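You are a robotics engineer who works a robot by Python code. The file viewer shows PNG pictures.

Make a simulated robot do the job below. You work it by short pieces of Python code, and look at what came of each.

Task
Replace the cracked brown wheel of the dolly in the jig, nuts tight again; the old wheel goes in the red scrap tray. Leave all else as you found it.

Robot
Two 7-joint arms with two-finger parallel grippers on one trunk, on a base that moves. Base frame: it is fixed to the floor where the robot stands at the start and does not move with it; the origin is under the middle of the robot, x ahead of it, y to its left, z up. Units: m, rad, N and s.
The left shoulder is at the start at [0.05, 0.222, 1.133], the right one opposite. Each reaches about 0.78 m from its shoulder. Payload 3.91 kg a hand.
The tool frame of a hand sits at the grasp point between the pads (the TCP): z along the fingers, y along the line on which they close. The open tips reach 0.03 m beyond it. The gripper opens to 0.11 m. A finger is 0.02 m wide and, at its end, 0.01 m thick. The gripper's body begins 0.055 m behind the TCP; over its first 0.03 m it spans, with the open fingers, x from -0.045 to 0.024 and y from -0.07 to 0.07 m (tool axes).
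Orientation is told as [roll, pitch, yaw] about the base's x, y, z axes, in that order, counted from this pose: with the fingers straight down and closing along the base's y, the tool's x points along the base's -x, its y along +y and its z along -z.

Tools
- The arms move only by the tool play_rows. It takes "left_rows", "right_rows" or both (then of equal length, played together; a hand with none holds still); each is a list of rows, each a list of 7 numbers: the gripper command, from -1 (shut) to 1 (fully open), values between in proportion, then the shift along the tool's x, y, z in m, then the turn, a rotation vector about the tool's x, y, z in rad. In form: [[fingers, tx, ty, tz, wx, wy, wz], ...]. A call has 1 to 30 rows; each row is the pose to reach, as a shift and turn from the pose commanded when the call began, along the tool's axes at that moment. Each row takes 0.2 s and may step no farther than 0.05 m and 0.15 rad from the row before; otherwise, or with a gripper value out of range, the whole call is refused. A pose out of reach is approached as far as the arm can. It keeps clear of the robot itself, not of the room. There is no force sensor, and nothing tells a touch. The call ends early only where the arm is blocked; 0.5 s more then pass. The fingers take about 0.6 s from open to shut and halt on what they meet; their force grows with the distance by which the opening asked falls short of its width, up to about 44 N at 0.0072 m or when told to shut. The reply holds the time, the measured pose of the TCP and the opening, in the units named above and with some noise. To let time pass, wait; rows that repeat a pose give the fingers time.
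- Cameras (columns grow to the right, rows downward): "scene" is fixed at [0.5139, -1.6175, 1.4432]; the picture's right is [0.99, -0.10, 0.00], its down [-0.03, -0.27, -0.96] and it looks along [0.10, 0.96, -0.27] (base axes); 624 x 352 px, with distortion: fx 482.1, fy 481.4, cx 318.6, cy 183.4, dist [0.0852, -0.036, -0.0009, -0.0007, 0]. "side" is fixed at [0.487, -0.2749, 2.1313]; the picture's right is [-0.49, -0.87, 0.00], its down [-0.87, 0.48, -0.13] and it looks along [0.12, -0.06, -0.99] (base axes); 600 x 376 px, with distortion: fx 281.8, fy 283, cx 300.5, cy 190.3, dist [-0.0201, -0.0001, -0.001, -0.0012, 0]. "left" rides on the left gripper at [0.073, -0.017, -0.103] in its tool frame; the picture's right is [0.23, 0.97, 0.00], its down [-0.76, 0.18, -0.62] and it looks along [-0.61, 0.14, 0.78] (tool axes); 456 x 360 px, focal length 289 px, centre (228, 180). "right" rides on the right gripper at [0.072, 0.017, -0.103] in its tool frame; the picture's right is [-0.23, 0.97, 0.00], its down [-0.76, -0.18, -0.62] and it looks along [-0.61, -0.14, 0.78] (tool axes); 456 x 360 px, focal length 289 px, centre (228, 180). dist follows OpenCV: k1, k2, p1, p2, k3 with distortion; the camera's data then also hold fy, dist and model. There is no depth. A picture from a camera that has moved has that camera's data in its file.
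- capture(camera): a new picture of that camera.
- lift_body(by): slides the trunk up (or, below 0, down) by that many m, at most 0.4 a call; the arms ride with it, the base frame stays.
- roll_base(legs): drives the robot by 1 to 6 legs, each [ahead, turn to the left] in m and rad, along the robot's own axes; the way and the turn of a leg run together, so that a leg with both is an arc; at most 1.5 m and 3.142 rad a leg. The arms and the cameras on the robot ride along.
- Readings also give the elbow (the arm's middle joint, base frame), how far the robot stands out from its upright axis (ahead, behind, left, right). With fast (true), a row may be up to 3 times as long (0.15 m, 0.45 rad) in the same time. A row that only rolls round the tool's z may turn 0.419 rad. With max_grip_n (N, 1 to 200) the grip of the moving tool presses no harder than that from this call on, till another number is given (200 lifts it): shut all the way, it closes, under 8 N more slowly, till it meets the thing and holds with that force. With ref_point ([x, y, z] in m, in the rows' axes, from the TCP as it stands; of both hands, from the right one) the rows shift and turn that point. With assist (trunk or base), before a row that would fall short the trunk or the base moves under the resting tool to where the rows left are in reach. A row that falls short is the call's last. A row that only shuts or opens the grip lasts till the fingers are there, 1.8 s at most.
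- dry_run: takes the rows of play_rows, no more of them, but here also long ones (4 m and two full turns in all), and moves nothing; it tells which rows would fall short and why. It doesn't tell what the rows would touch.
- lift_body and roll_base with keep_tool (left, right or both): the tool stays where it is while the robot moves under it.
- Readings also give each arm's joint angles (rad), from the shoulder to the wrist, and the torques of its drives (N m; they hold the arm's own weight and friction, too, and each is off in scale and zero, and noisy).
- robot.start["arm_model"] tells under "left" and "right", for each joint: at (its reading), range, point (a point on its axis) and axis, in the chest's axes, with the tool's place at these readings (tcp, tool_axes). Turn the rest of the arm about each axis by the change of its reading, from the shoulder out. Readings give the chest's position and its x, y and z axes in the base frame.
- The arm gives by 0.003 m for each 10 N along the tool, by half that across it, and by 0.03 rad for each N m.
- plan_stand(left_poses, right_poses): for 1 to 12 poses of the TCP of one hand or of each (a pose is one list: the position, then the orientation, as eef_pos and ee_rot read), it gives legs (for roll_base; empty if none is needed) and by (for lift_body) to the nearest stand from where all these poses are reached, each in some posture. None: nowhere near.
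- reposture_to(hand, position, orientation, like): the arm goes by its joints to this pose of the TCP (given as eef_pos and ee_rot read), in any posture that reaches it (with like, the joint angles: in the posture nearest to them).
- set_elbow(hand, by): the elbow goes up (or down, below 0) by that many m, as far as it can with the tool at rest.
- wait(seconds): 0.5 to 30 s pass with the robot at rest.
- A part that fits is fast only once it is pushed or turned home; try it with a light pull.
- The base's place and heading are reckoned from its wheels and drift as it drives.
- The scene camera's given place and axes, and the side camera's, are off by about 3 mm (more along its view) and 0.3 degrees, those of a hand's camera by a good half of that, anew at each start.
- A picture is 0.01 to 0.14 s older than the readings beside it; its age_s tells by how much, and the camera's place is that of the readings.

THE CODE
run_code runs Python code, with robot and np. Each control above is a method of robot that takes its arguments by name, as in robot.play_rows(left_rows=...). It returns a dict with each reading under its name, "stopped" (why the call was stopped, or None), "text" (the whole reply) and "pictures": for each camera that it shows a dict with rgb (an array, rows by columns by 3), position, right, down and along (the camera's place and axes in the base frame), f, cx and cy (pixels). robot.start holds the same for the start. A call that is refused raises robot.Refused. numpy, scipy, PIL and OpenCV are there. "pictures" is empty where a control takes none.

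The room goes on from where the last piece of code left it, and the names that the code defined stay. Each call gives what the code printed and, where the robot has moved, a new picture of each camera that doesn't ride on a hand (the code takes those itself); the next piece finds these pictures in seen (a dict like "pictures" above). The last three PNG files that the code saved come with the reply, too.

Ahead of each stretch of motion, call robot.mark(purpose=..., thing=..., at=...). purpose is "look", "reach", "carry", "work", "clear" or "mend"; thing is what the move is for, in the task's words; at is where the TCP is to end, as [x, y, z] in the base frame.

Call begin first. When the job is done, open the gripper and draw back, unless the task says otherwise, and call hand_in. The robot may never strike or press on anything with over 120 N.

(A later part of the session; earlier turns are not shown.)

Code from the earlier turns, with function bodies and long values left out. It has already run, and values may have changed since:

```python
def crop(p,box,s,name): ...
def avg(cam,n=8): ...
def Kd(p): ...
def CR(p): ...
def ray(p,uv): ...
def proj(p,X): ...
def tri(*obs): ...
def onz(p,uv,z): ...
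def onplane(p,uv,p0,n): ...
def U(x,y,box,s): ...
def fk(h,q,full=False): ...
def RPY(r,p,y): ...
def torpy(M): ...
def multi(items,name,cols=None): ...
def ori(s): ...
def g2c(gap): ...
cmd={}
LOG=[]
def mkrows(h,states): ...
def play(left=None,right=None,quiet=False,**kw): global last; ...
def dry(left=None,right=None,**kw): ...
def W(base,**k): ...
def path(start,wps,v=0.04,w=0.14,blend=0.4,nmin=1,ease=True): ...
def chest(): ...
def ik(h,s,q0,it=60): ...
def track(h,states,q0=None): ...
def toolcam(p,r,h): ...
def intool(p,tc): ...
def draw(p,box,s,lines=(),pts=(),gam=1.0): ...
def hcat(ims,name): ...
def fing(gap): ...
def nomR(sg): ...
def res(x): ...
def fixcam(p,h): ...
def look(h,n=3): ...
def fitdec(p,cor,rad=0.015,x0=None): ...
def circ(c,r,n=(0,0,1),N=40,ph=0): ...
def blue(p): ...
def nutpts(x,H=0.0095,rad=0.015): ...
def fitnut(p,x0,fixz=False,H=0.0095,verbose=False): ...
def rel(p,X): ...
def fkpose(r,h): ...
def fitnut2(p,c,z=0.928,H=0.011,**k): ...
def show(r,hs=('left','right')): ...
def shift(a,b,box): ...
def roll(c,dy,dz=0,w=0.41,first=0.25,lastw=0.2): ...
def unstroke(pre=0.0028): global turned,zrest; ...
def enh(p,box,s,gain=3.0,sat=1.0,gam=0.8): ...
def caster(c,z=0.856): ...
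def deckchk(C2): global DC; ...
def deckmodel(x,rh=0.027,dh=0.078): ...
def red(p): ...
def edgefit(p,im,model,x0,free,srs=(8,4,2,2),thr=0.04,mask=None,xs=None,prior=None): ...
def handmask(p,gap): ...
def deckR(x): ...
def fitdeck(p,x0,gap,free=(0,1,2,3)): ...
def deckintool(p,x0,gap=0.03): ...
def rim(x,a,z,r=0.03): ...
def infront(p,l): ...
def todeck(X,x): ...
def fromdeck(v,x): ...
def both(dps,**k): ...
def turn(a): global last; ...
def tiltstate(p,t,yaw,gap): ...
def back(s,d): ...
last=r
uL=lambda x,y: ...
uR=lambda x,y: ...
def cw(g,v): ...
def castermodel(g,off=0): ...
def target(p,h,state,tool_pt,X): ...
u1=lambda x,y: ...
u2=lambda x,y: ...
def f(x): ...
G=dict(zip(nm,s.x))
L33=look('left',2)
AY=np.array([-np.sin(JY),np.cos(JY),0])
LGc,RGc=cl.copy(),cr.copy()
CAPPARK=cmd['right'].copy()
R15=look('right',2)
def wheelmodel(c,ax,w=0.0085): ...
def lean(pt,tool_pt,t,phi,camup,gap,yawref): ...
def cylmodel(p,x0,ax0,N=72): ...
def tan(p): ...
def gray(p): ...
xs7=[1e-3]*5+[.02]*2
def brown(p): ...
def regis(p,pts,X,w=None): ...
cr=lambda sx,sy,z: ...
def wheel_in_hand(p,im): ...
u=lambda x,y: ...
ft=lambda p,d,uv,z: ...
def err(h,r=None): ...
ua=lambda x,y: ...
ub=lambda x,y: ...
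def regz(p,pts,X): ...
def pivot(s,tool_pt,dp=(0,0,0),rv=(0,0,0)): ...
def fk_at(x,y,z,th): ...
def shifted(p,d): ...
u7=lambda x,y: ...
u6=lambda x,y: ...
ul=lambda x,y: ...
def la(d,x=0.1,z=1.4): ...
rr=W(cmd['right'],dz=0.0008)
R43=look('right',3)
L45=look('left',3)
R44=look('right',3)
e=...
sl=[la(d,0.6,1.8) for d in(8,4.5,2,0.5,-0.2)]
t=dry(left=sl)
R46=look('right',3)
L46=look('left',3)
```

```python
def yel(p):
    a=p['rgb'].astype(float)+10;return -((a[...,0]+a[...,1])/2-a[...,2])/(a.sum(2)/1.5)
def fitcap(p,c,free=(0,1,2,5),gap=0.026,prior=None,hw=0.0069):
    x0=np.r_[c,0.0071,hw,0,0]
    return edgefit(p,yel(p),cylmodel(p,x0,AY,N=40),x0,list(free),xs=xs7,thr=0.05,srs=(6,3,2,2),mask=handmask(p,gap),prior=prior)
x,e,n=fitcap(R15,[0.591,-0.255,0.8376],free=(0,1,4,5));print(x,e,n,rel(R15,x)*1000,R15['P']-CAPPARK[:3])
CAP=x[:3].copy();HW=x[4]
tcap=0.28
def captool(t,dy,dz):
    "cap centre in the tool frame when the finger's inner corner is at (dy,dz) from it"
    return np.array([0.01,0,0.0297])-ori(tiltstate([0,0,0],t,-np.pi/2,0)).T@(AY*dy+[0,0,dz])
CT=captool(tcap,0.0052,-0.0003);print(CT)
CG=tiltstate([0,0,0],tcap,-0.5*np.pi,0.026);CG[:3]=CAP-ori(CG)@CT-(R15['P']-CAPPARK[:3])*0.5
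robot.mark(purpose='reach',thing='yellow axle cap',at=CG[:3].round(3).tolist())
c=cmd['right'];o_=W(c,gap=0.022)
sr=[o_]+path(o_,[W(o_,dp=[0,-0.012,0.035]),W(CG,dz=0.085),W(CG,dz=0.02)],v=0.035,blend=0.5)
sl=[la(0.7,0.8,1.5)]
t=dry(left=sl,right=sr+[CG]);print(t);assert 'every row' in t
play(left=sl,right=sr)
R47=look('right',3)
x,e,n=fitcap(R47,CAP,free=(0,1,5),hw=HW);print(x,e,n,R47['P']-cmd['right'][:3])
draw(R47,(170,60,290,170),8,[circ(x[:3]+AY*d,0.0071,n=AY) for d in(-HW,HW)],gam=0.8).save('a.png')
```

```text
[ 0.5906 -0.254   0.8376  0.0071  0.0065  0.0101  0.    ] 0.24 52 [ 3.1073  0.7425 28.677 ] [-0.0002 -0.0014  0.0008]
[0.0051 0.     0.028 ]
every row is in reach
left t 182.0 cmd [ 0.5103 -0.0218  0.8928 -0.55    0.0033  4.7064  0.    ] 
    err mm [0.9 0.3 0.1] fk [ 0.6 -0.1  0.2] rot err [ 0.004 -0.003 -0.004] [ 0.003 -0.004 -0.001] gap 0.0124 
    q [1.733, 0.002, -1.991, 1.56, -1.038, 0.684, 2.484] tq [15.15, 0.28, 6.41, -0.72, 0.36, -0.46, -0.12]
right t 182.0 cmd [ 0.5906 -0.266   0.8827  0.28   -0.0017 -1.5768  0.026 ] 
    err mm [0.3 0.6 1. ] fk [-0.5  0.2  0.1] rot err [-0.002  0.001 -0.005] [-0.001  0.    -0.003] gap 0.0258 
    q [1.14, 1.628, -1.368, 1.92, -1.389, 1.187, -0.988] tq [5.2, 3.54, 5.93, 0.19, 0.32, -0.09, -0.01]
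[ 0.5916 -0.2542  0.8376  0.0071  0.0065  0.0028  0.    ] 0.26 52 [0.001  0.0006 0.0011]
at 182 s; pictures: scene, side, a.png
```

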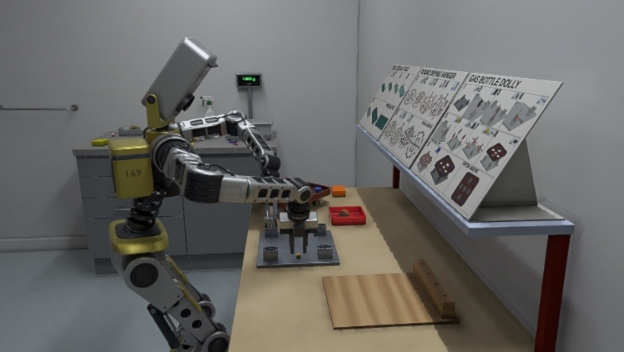

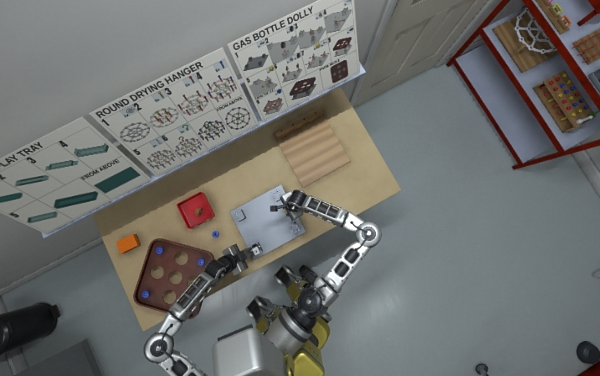

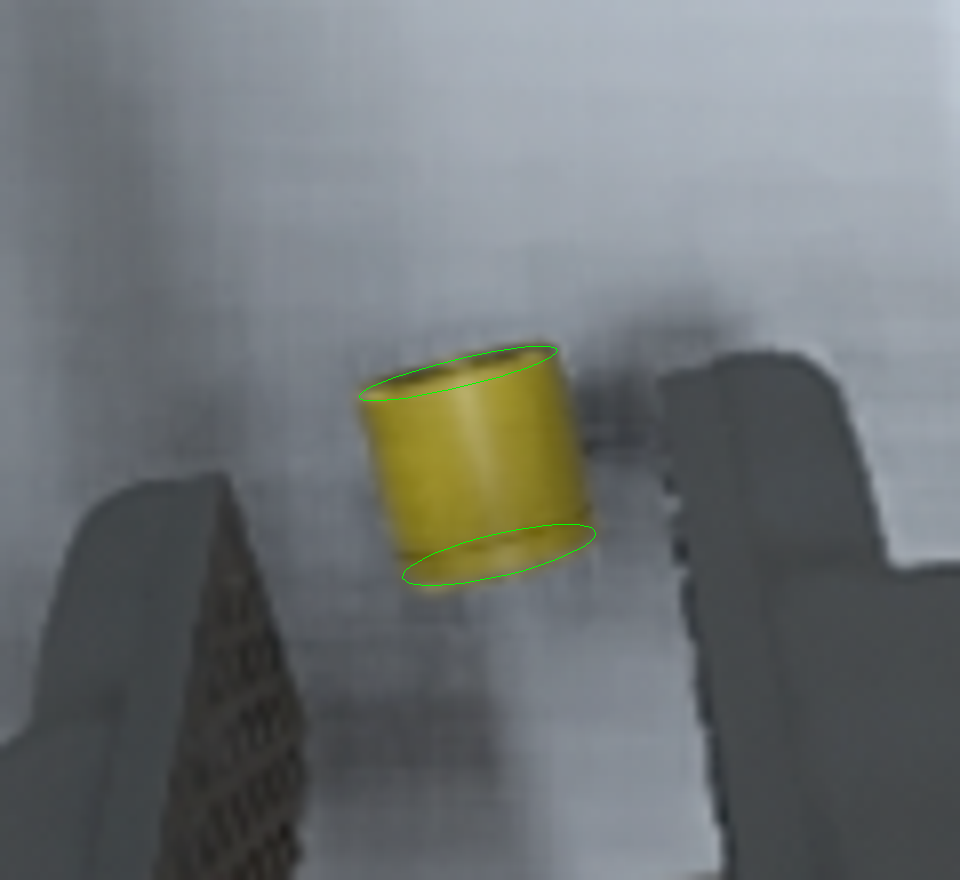

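```python
import inspect
print(cmd, CG, CT, HW, G, RGc, LGc, AY)
print(err('left'),err('right'))
from PIL import Image
pr=look('right',3); pl=look('left',3)
Image.fromarray(np.hstack([pl['rgb'],pr['rgb']]).astype(np.uint8)).resize((1824,720)).save('a.png')
```

```text
{'left': array([ 0.5103, -0.0218,  0.8928, -0.55  ,  0.0033,  4.7064,  0.    ]), 'right': array([ 0.5906, -0.266 ,  0.8827,  0.28  , -0.0017, -1.5768,  0.026 ])} [ 0.5906 -0.266   0.8627  0.28   -0.0017 -1.5768  0.026 ] [0.0051 0.     0.028 ] 0.0065426756296558955 {'x': np.float64(0.5102857181117222), 'y': np.float64(-0.060623656042544966), 'z': np.float64(0.8722415036293553), 'yaw': -0.012, 'a': np.float64(0.021552992434829357), 'b': np.float64(0.016668795668949476), 'zt': np.float64(-0.006934422605045337), 'zb': np.float64(-0.04073179540208147), 'fw': np.float64(0.012529647319593913), 'ft': np.float64(0.029769375185539706), 'fx0': np.float64(-0.02586159407286728), 'fx1': np.float64(0.0053795956580572155), 'sx': np.float64(-0.012618279993845662), 'sz': np.float64(0.05111880777112986), 'hl': np.float64(0.02362221574185895), 'hr': np.float64(0.006822581255942473), 'cl': np.float64(0.025949678737300017), 'cr': np.float64(0.007109174162584926)} [ 0.512  -0.0985  0.893   0.55   -0.0033 -1.5768  0.    ] [ 0.5095 -0.0225  0.8913 -0.55    0.0033  4.7064  0.    ] [0.006 1.    0.   ]
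[0.7259 0.1462 0.1342] [-0.0806  0.3724  0.5758]
at 182 s; pictures: a.png
```

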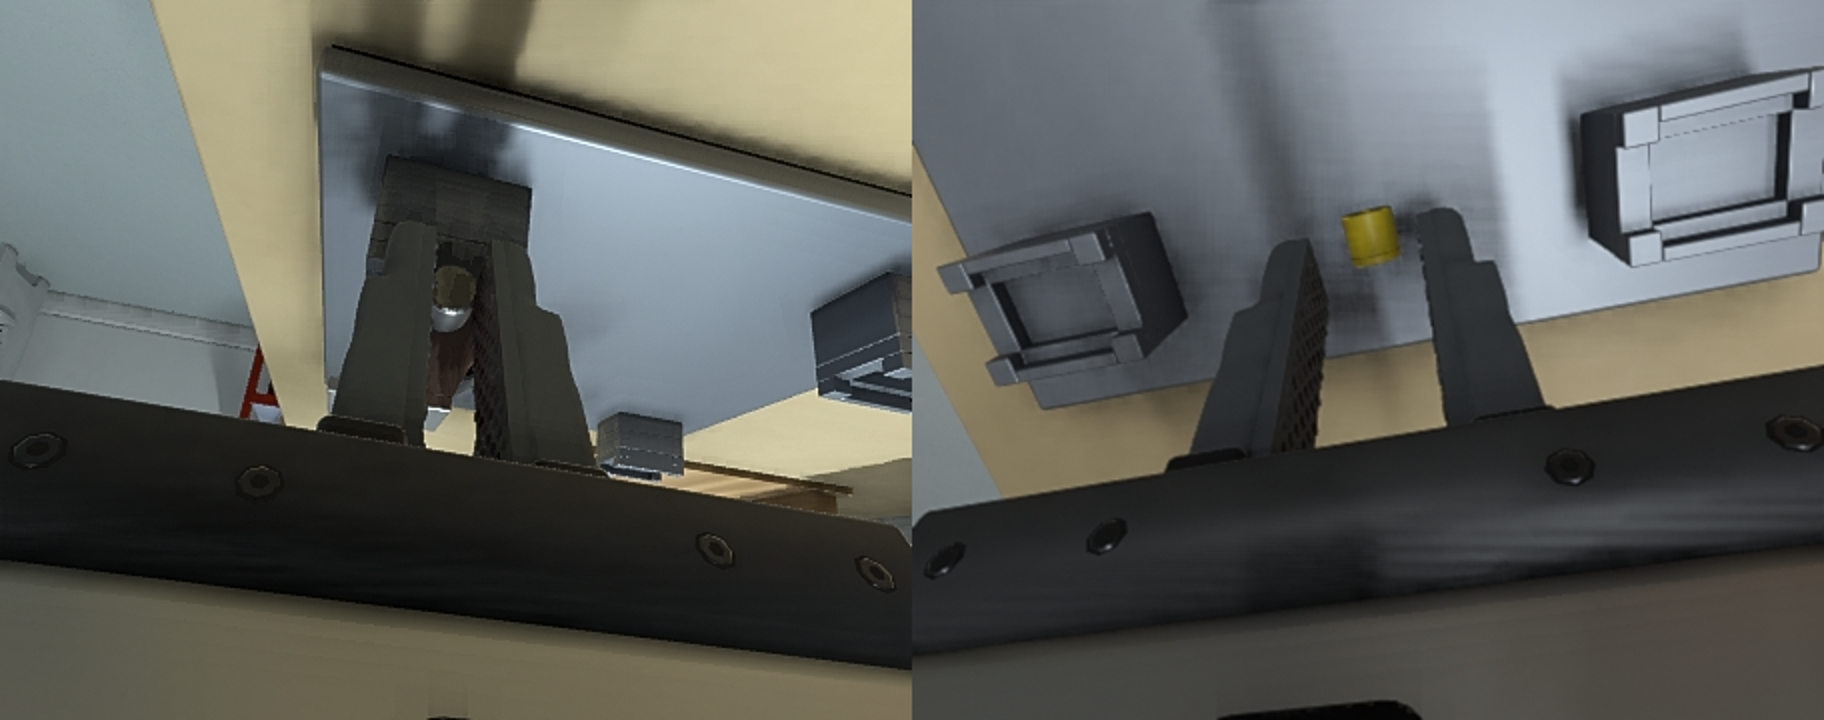

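```python
xx=fitcap(pr,[0.5916,-0.2542,0.8376],free=(0,1,5),hw=HW)
print(xx)
xc=xx[0] if isinstance(xx,tuple) else xx
print(target(pr,'right',CG,CT,xc[:3]), CG)
```

```text
(array([ 0.5916, -0.2542,  0.8376,  0.0071,  0.0065,  0.0023,  0.    ]), 0.26, 52)
[ 0.5905 -0.2674  0.862   0.28   -0.0017 -1.5768  0.026 ] [ 0.5906 -0.266   0.8627  0.28   -0.0017 -1.5768  0.026 ]
at 182 s; pictures: none, as the robot has not moved
```

```python
CG2=W(CG,y=-0.2668,z=0.8625)
ct=ori(CG2).T@(xc[:3]+(cmd['right'][:3]-pr['P'])-CG2[:3]);print(ct)
seat=W(CG2,gap=0);seat[:3]=cw(G,[0,-0.0192,0])-ori(seat)@ct;print(seat)
pre=W(seat,dp=-AY*0.022)
print(dry(right=[CG2,W(CG2,dz=0.05),pre,seat,W(seat,dp=AY*0.006)]))
```

```text
[ 0.0043 -0.0001  0.0283]
[ 0.5101 -0.0918  0.8982  0.28   -0.0017 -1.5768  0.    ]
every row is in reach
at 182 s; pictures: scene, side
```

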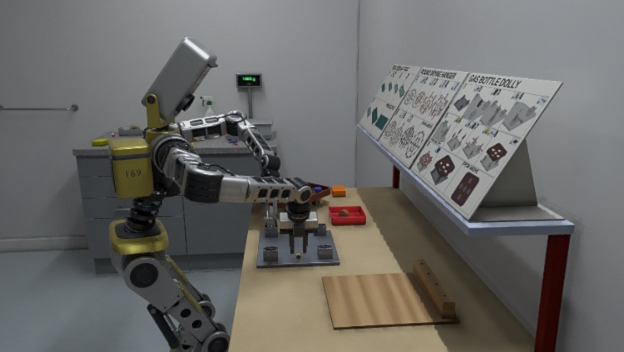

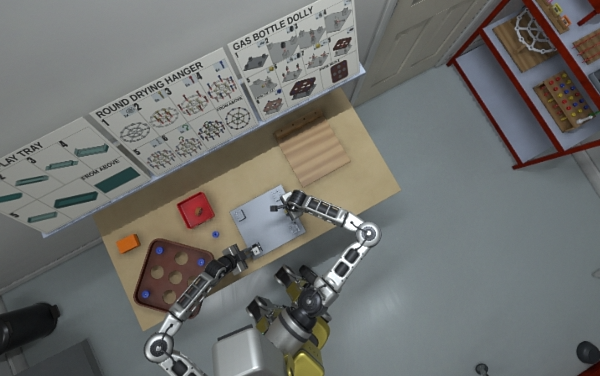

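```python
CG2=W(CG,x=0.5905,y=-0.2675,z=0.8623)
robot.mark(purpose='reach',thing='yellow axle cap',at=CG2[:3].tolist())
play(right=path(cmd['right'],[CG2],v=0.012)+[W(CG2,gap=0)])
R48=look('right',3)
print(R48['P']-cmd['right'][:3])
x48=fitcap(R48,xc[:3],free=(0,1,5),gap=0.0135,hw=HW);print(x48)
draw(R48,(160,70,300,180),7).save('a.png')
```

```text
right t 183.3 cmd [ 0.5905 -0.2675  0.8623  0.28   -0.0017 -1.5768  0.    ] 
    err mm [0.9 1.2 1.9] fk [0.1 0.9 1.3] rot err [-0.    -0.001 -0.003] [ 0.    -0.003 -0.003] gap 0.0131 
    q [1.105, 1.613, -1.396, 1.901, -1.405, 1.126, -1.004] tq [3.92, 3.31, 4.32, 0.25, 0.02, -0.21, -0.01]
[0.0009 0.0015 0.0004]
(array([ 0.5918, -0.2541,  0.8376,  0.0071,  0.0065,  0.0738,  0.    ]), 0.09, 14)
at 183 s; pictures: scene, side, a.png
```

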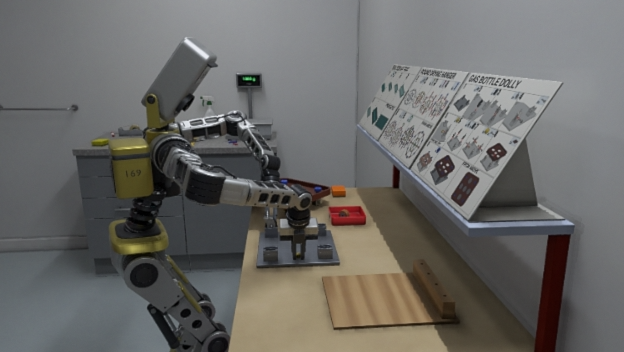

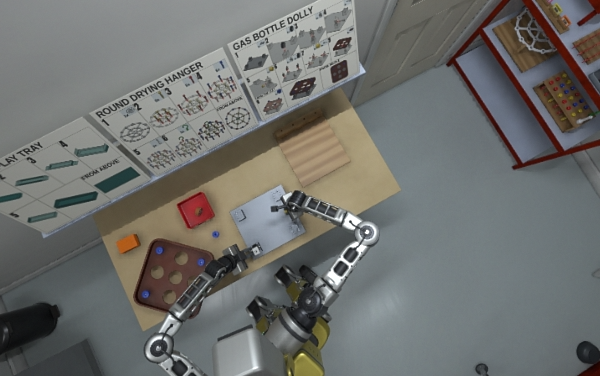

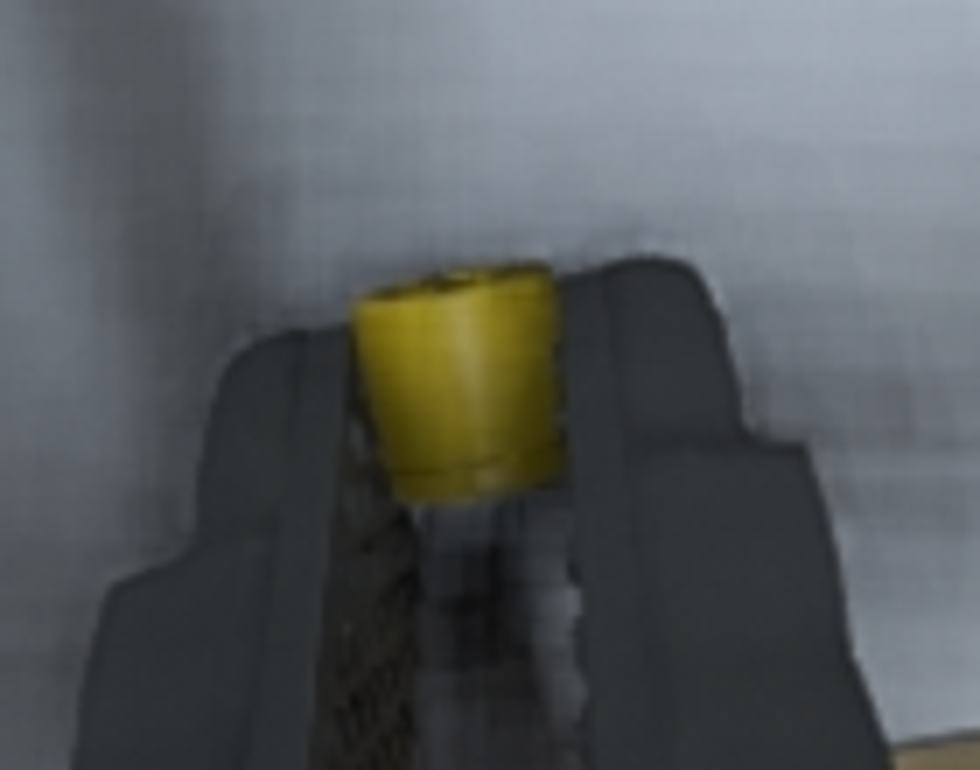

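```python
print(R48['R'].T@(x48[0][:3]-R48['P']))
CT2=R48['R'].T@(np.array([0.5917,-0.2541,0.8376])-R48['P']);CT2[1]=0;print(CT2)
seat=W(cmd['right'],gap=0);seat[:3]=cw(G,[0,-0.0192,0])-ori(seat)@CT2
pre=W(seat,dp=-AY*0.020);print(seat,pre)
robot.mark(purpose='carry',thing='yellow axle cap',at=pre[:3].tolist())
c=cmd['right']
st=path(c,[W(c,dz=0.036,dy=0.01),W(pre,dp=-AY*0.035+[0,0,0.002]),pre],v=0.03,blend=0.45)
print(len(st))
play(right=st)
R49=look('right',4);L49=look('left',3)
print(R49['P']-cmd['right'][:3])
hcat([draw(R49,(140,20,320,200),5,lines=[[cw(G,[0,-0.025,0]),cw(G,[0,0.025,0])]]),draw(L49,(140,60,320,240),5)]).save('a.png')
```

```text
[0.0045 0.0003 0.0274]
[0.0046 0.     0.0274]
[ 0.51   -0.0918  0.8974  0.28   -0.0017 -1.5768  0.    ] [ 0.5099 -0.1118  0.8974  0.28   -0.0017 -1.5768  0.    ]
9
right t 185.7 cmd [ 0.5099 -0.1118  0.8974  0.28   -0.0017 -1.5768  0.    ] 
    err mm [-0.4 -0.1 -0.1] fk [-0.4 -0.3 -0.6] rot err [ 0.     0.001 -0.003] [-0.001 -0.001 -0.004] gap 0.013 
    q [1.119, 1.365, -1.286, 2.339, -1.674, 1.25, -0.264] tq [6.02, 3.27, 4.83, 0.96, 0.15, -0.37, -0.02]
[0.0019 0.0004 0.0001]
Traceback (most recent call last):
  File "code97", line 12, in <module>
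    hcat([draw(R49,(140,20,320,200),5,lines=[[cw(G,[0,-0.025,0]),cw(G,[0,0.025,0])]]),draw(L49,(140,60,320,240),5)]).save('a.png')
    ~~~~^^^^^^^^^^^^^^^^^^^^^^^^^^^^^^^^^^^^^^^^^^^^^^^^^^^^^^^^^^^^^^^^^^^^^^^^^^^^^^^^^^^^^^^^^^^^^^^^^^^^^^^^^^^^
TypeError: hcat() missing 1 required positional argument: 'name'
at 186 s; pictures: scene, side
```

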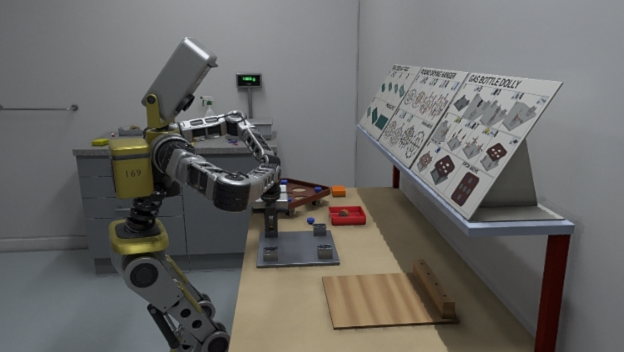

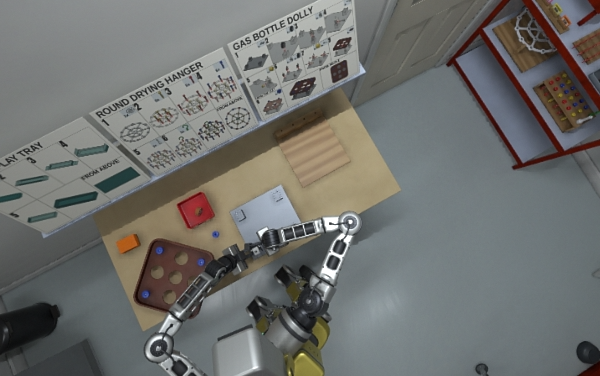

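```python
hcat([draw(R49,(140,20,320,200),5,lines=[[cw(G,[0,-0.025,0]),cw(G,[0,0.025,0])]],gam=0.6),draw(L49,(140,60,320,240),5,gam=0.6)],'a.png')
```

```text
at 186 s; pictures: a.png
```

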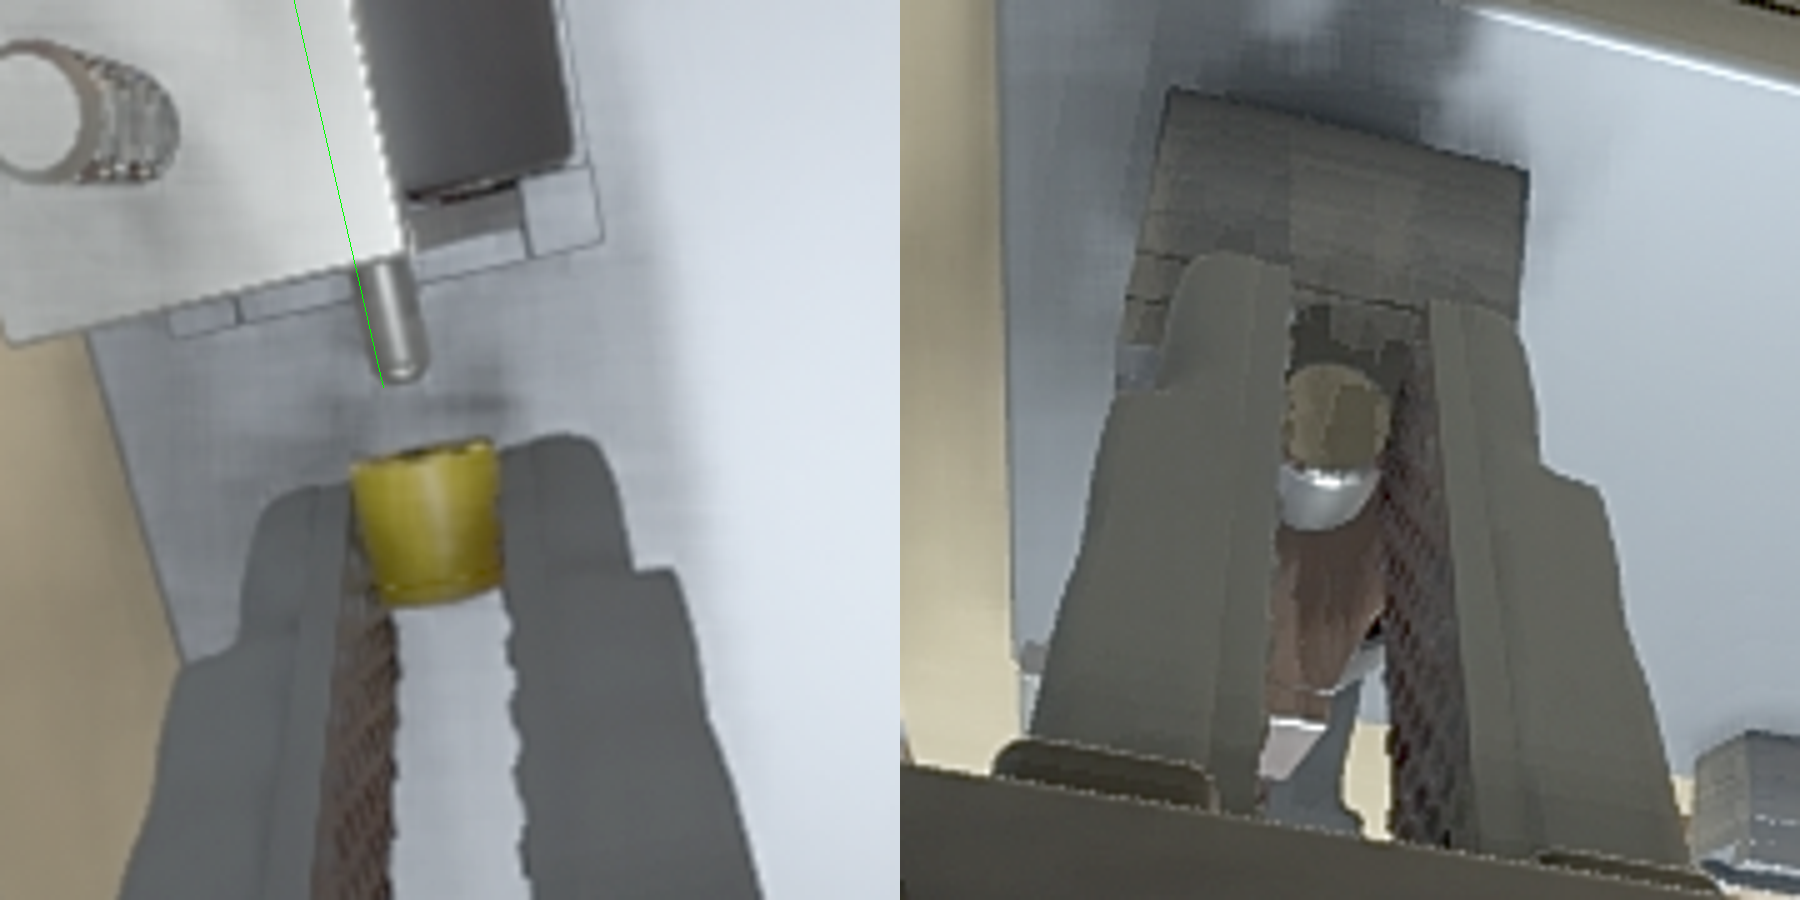

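```python
Pm=cmd['right'][:3]+err('right')*1e-3
off=R49['P']-Pm; print(off, err('right'))
off2=off+np.array([0.0000,0,0])
capc=R49['P']+R49['R']@CT2
ln=castermodel(G,off2)[:3]+[circ(cw(G,[0,y,0])+off2,0.003,n=(0,1,0)) for y in(-0.0125,-0.024)]+[circ(capc+AY*s*HW,0.0071,n=(0,1,0)) for s in(-1,1)]+castermodel(G,off2)[-2:]
hcat([draw(R49,(120,10,290,160),9,lines=ln,gam=0.8)],'a.png')
print(capc-off2-cw(G,[0,-0.0392,0]))
print(np.mean([robot.capture(camera='right')['right_eef_pos'] for i in range(8)],0)-cmd['right'][:3])
```

```text
[0.0023 0.0006 0.0004] [-0.3578 -0.1971 -0.328 ]
[-0.0002 -0.0002 -0.0003]
Traceback (most recent call last):
  File "code99", line 8, in <module>
    print(np.mean([robot.capture(camera='right')['right_eef_pos'] for i in range(8)],0)-cmd['right'][:3])
                   ~~~~~~~~~~~~~~~~~~~~~~~~~~~~~^^^^^^^^^^^^^^^^^
KeyError: 'right_eef_pos'
at 186 s; pictures: a.png
```

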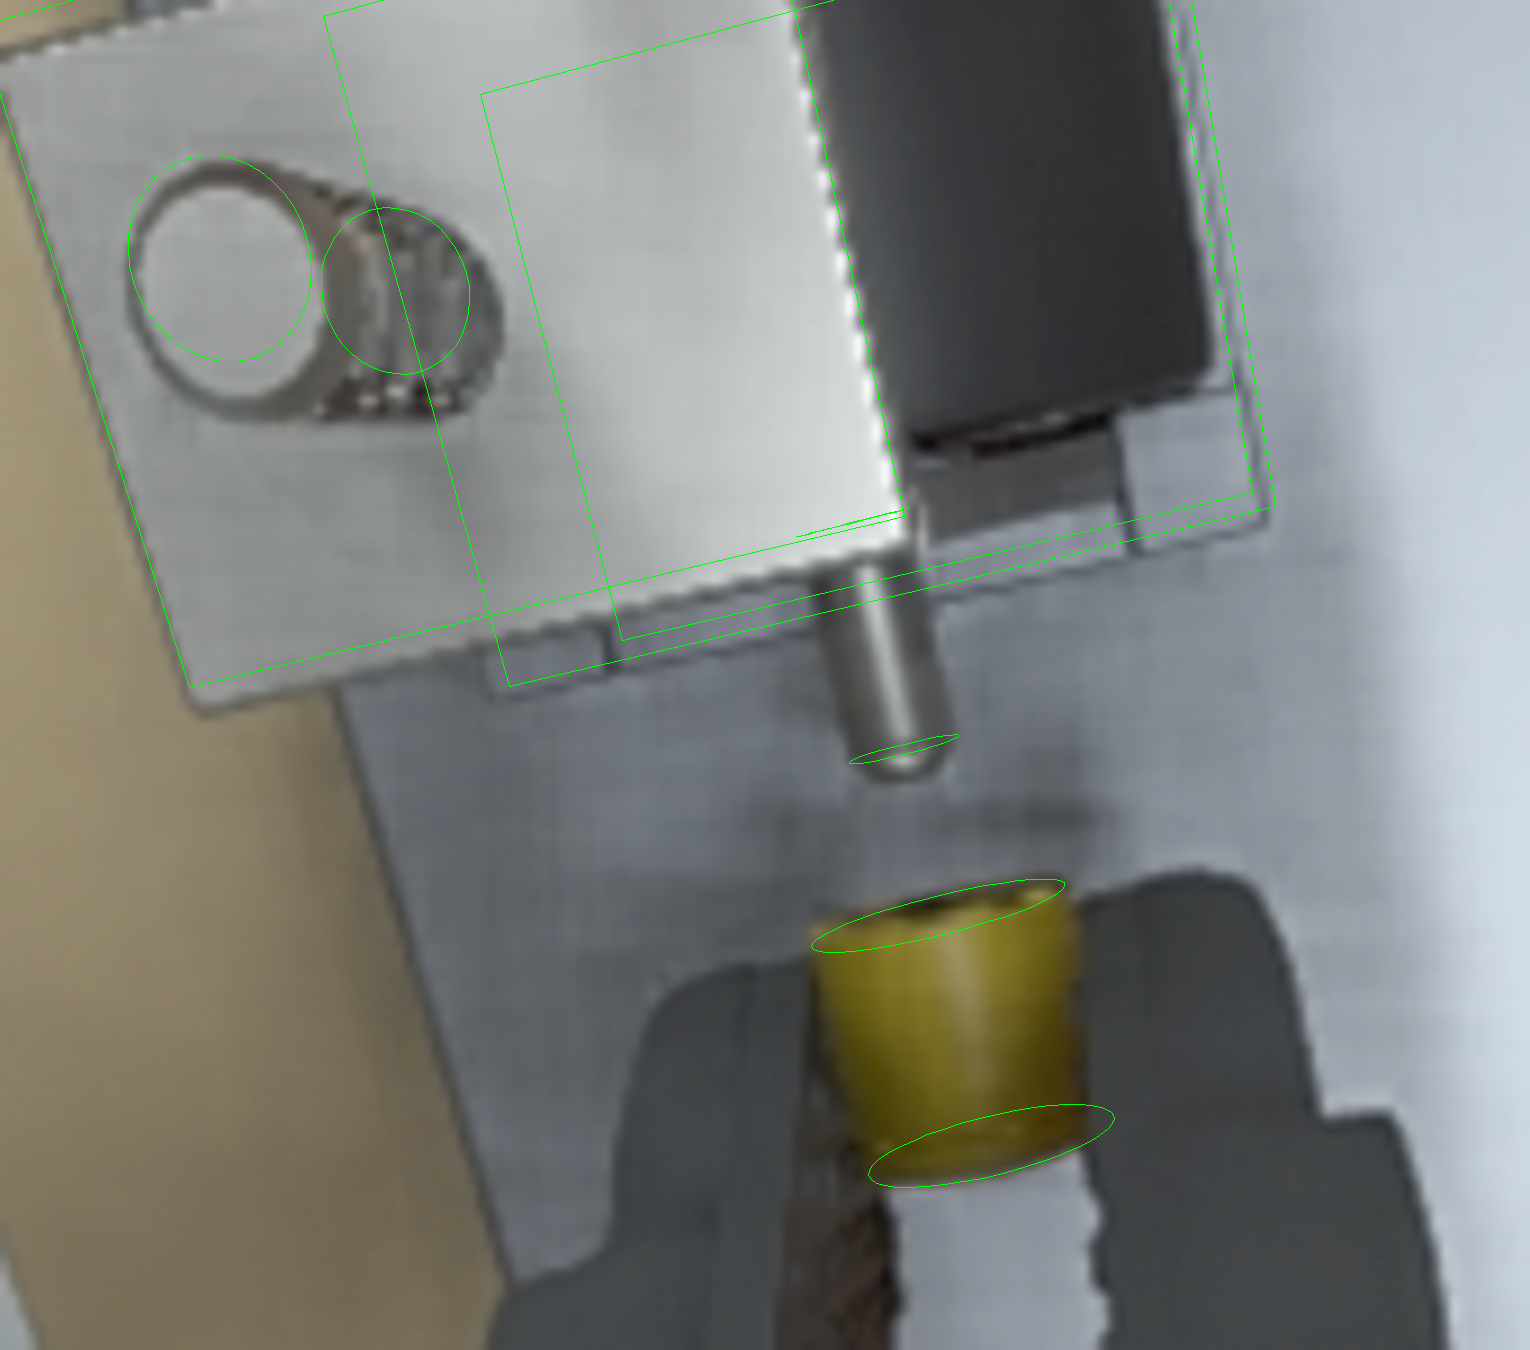

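```python
def ra(d,x=-0.3,z=0.7): return W(seat,dp=AY*d*1e-3+[x*1e-3,0,z*1e-3])
robot.mark(purpose='work',thing='yellow axle cap',at=ra(0)[:3].tolist())
play(right=path(cmd['right'],[ra(-16),ra(-6)],v=0.004))
show(last,['left'])
R50=look('right',4);L50=look('left',3)
hcat([draw(R50,(140,20,320,200),5,gam=0.7),draw(L50,(140,60,320,240),5,gam=0.6)],'a.png')
```

```text
right t 187.1 cmd [ 0.5096 -0.0978  0.8981  0.28   -0.0017 -1.5768  0.    ] 
    err mm [1.3 0.3 0.5] fk [ 0.3  0.6 -0.1] rot err [ 0.     0.001 -0.003] [-0.     0.    -0.004] gap 0.013 
    q [1.196, 1.312, -1.354, 2.335, -1.682, 1.257, -0.211] tq [6.59, 1.77, 4.98, 1.07, 0.3, -0.22, 0.03]
left t 187.1 cmd [ 0.5103 -0.0218  0.8928 -0.55    0.0033  4.7064  0.    ] 
    err mm [0.7 0.3 0.3] fk [ 0.8 -0.2  0.5] rot err [ 0.003 -0.003 -0.006] [ 0.004 -0.003 -0.004] gap 0.0124 
    q [1.735, 0.002, -1.988, 1.562, -1.037, 0.688, 2.484] tq [14.96, 0.02, 6.42, -1.31, 0.2, -0.67, -0.08]
at 187 s; pictures: scene, side, a.png
```

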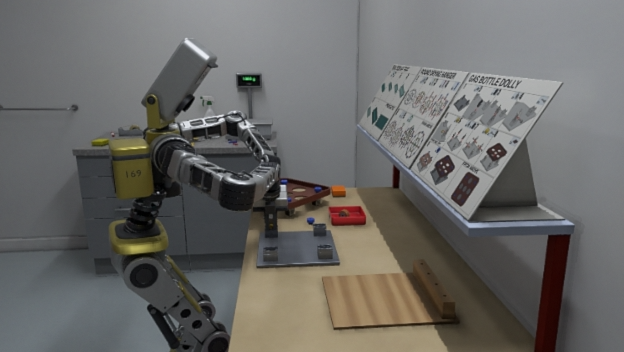

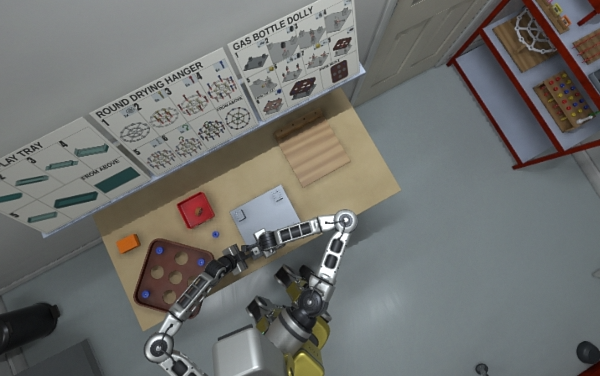

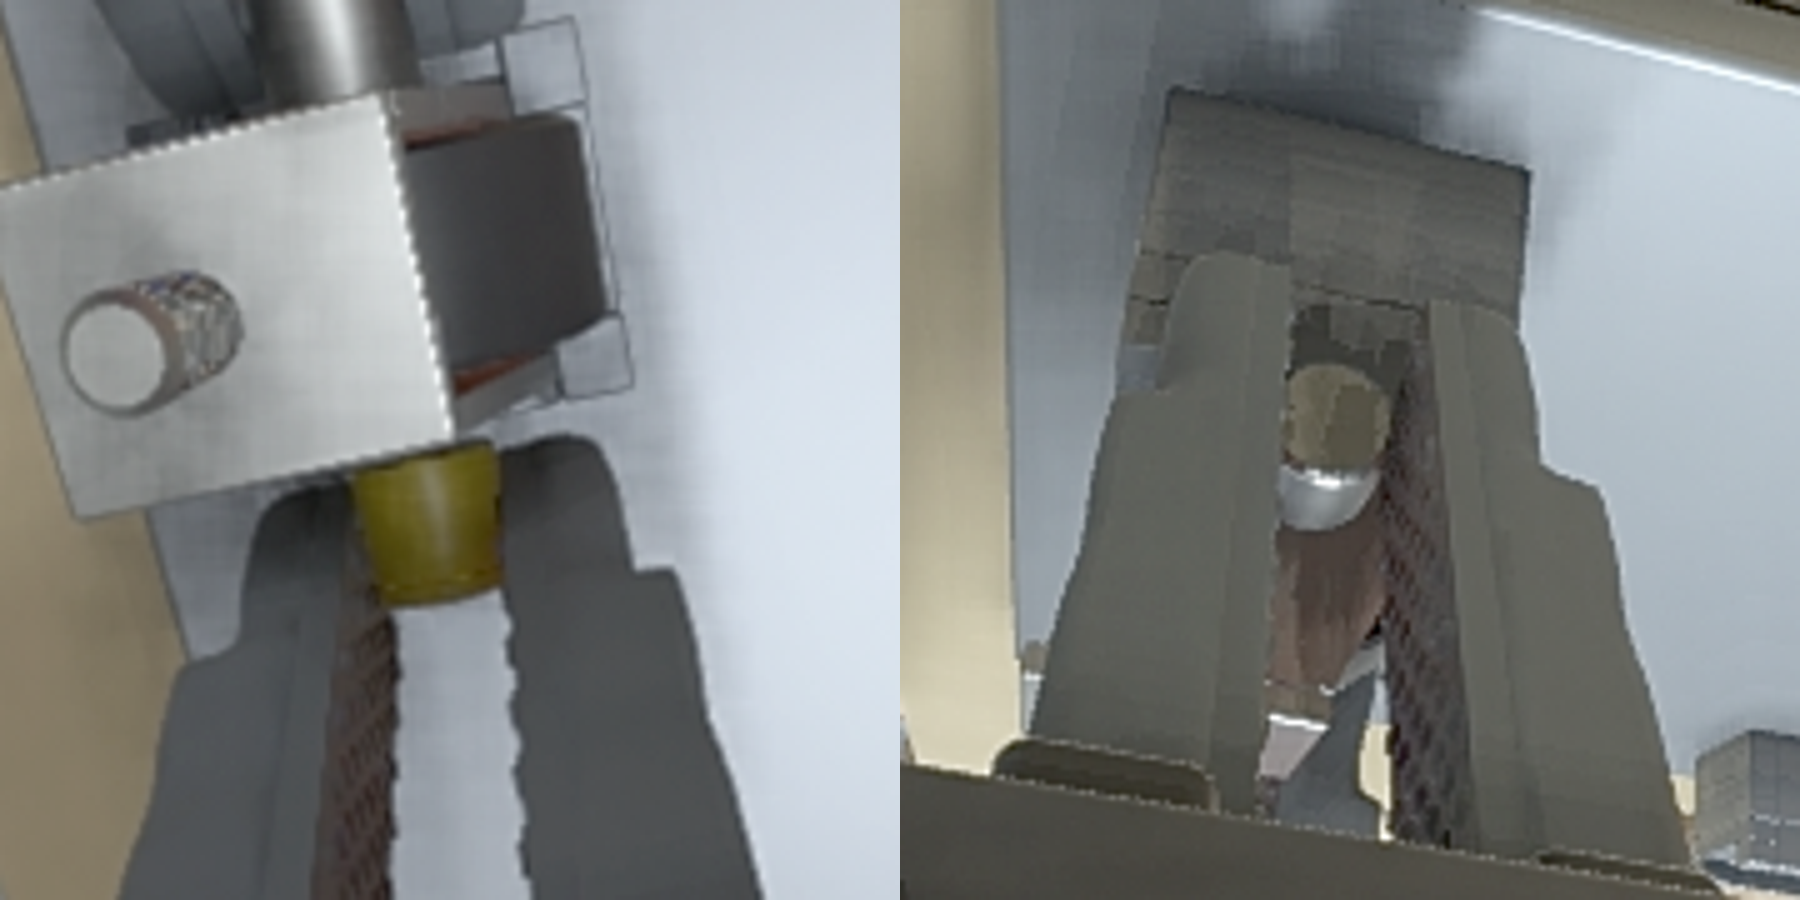

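```python
robot.mark(purpose='work',thing='yellow axle cap',at=ra(0)[:3].tolist())
rr=[ra(d) for d in(-4,-1.5,1,3,4.5,5.5)]
ll=[la(d,0.8,1.5) for d in(0.7,0.7,-1.0,-3,-4.5,-5.5)]
play(left=ll,right=rr)
R51=look('right',4);L51=look('left',3)
hcat([draw(R51,(140,20,320,200),5,gam=0.7),draw(L51,(140,60,320,240),5,gam=0.6)],'a.png')
```

```text
left t 188.6 cmd [ 0.5103 -0.028   0.8928 -0.55    0.0033  4.7064  0.    ] 
    err mm [0.9 7.1 0.2] fk [1.1 6.6 0.7] rot err [ 0.019 -0.003 -0.002] [ 0.019 -0.003 -0.001] gap 0.0124 
    q [1.744, -0.005, -1.993, 1.559, -1.038, 0.695, 2.494] tq [13.48, -5.39, 11.57, 0.06, 1.16, -2.88, -0.11]
right t 188.6 cmd [ 0.5097 -0.0863  0.8981  0.28   -0.0017 -1.5768  0.    ] 
    err mm [ 0.6 -5.4 -0.4] fk [ 0.6 -5.9 -0.1] rot err [-0.024  0.    -0.011] [-0.025  0.001 -0.009] gap 0.013 
    q [1.203, 1.272, -1.353, 2.327, -1.696, 1.295, -0.173] tq [7.53, -4.21, 6.42, 3.67, 0.99, -4.17, 0.02]
at 189 s; pictures: scene, side, a.png
```

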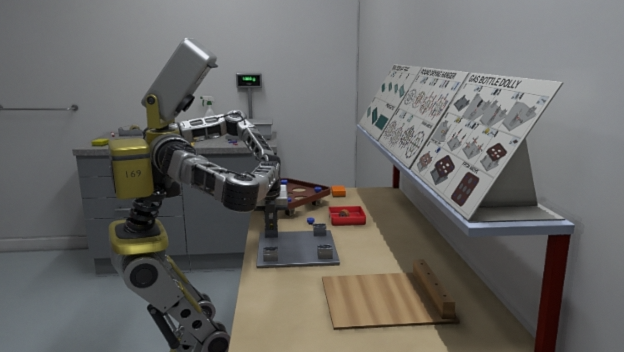

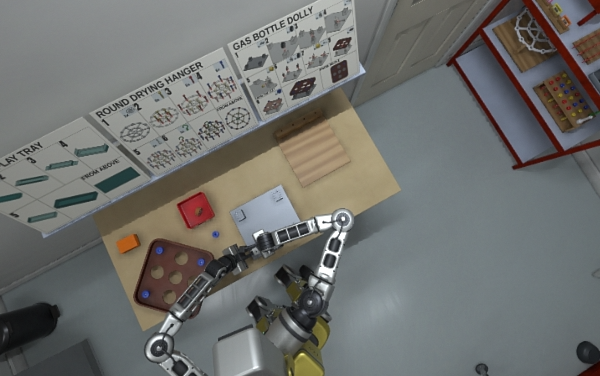

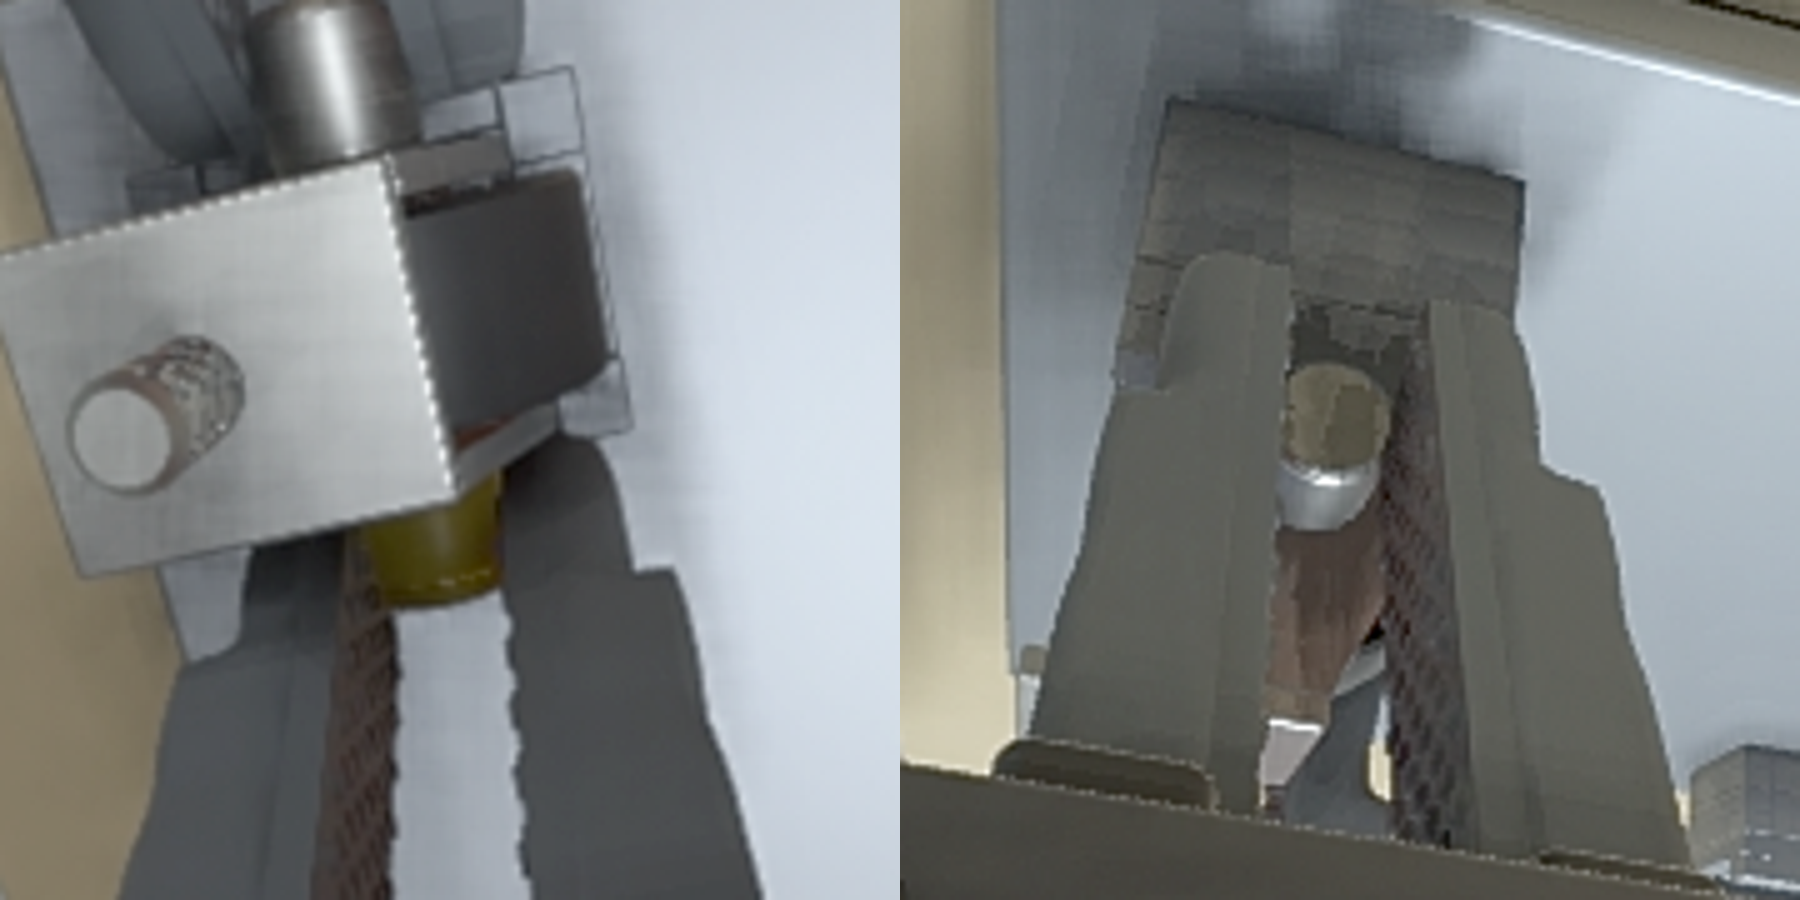

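```python
box=(140,20,320,200)
px=lambda u,v,s=5,b=box:((u+0.5)/s-0.5+b[0],(v+0.5)/s-0.5+b[1])
fw=G['fw']
X=[cw(G,[G['fx1'],fw,G['ft']]),cw(G,[G['fx1'],-fw,G['ft']]),cw(G,[G['fx0'],-fw,G['ft']])]
d,res=regis(R51,[px(385,155),px(452,498),px(80,578)],X);print(d,res)
Xc=[cw(G,[G['a'],G['b'],G['zt']]),cw(G,[G['a'],-G['b'],G['zt']]),cw(G,[-G['a'],G['b'],G['zt']])]
d2,res=regis(R51,[px(573,66),px(633,428),px(127,177)],Xc);print(d2,res)
d3,res=regis(R51,[px(385,155),px(452,498),px(80,578),px(573,66),px(633,428),px(127,177)],X+Xc);print(d3,res)
capc=R51['P']+R51['R']@CT2
print('cap rel',capc-d3-cw(G,[0,0,0]))
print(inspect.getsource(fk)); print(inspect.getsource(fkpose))
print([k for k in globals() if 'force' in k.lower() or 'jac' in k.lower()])
hcat([draw(R51,(170,70,290,160),10,lines=[circ(capc+AY*s*HW,0.0071,n=(0,1,0)) for s in(-1,1)]+castermodel(G,d3)[:3]+castermodel(G,d3)[5:7],gam=0.6)],'a.png')
```

```text
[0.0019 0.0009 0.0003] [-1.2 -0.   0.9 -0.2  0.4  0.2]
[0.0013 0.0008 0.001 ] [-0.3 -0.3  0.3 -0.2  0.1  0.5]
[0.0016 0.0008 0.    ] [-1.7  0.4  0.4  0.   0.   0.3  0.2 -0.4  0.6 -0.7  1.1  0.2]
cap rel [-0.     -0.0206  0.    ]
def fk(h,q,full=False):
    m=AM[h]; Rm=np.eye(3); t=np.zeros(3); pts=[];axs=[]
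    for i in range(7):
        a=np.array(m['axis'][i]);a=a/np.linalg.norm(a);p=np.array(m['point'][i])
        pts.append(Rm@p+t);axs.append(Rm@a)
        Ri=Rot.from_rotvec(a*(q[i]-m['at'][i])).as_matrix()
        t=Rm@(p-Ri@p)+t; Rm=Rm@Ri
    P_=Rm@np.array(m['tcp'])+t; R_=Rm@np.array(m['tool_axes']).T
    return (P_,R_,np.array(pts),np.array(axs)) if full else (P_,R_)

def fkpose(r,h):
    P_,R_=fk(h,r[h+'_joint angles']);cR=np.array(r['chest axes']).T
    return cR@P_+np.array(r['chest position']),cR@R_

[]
at 189 s; pictures: a.png
```

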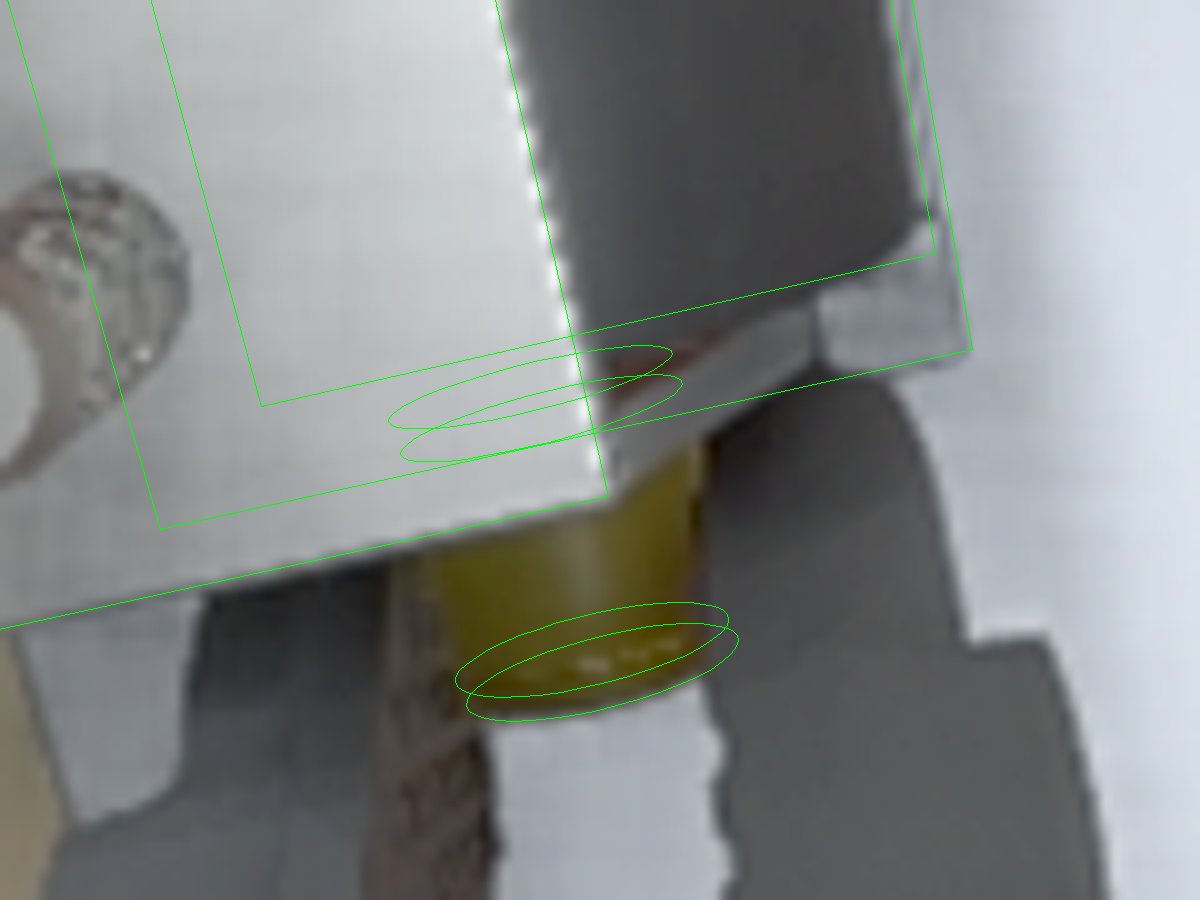

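```python
def wrench(h,r0,r1,tp=(0,0,0.026)):
    q=r1[h+'_joint angles'];P_,R_,pts,axs=fk(h,q,True);cR=np.array(r1['chest axes']).T
    X=P_+R_@np.array(tp)
    Jv=np.cross(axs,X-pts)@cR.T;Jw=axs@cR.T
    dt=np.array(r1[h+'_joint torques'])-np.array(r0[h+'_joint torques'])
    w=1/np.array([1.5,1.5,1,1,0.3,0.3,0.1])
    F=np.linalg.lstsq(Jv*w[:,None],dt*w,rcond=None)[0]
    return F.round(1),(dt-Jv@F).round(1)
r0=LOG[-2][1];r1=LOG[-1][1]
print(wrench('left',r0,r1),wrench('right',r0,r1))
# earlier pull-off for comparison
for i,(c,r) in enumerate(LOG):
    if abs(c['right'][0]-0.512)<0.003 and abs(c['right'][3]-0.55)<0.02 and c['right'][2]<0.9:
        print(i,r['t'],c['left'][:3],c['right'][:3],c['right'][6],np.round((fkpose(r,'left')[0]-c['left'][:3])*1e3,1),np.round((fkpose(r,'right')[0]-c['right'][:3])*1e3,1),r['right_joint torques'])
```

```text
(array([  0.3, -14.6,   0.6]), array([-0.5, -0.2,  0.4, -0.1, -0.1,  0.1, -0. ])) (array([-0.2, 19.8, -2.6]), array([ 0. ,  0.6, -0.2,  0.5, -0.1, -0. , -0. ]))
31 123.4 [ 0.5101 -0.0165  0.8988] [ 0.5104 -0.1028  0.8978] 0.026 [2.4 0.6 0.6] [-0.3 -0.2 -1.1] [5.49, 3.29, 5.05, 1.11, 0.31, -0.41, -0.02]
32 124.1 [ 0.5095 -0.0225  0.8913] [ 0.512  -0.0985  0.893 ] 0.0 [2.8 1.  1.8] [-0.1 -0.8  0.4] [4.6, 1.16, 4.2, 1.78, 0.3, -0.46, -0.03]
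33 124.8 [ 0.5096 -0.02    0.8913] [ 0.512  -0.1015  0.893 ] 0.0 [ 2.7 -0.9  1.4] [-0.3  2.2  0.3] [4.69, 4.96, 4.62, 0.62, -0.09, 0.47, -0.08]
34 125.8 [ 0.5096 -0.0167  0.8913] [ 0.5119 -0.1048  0.893 ] 0.0 [ 2.7 -0.7  1.8] [ 0.7 -0.8 -0. ] [5.0, 2.98, 4.91, 1.17, 0.11, -0.49, 0.06]
35 126.7 [ 0.5096 -0.013   0.8913] [ 0.5118 -0.1185  0.893 ] 0.0 [ 2.4 -1.1  0.8] [-0.2 -0.7  0. ] [4.32, 2.99, 4.76, 1.55, 0.29, -0.51, -0.01]
36 128.5 [0.5098 0.0235 0.8913] [ 0.5118 -0.1185  0.893 ] 0.0 [ 1.2  0.3 -0.4] [ 0.4 -0.4  0.4] [4.65, 3.11, 4.83, 1.3, 0.24, -0.47, 0.01]
at 189 s; pictures: none, as the robot has not moved
```

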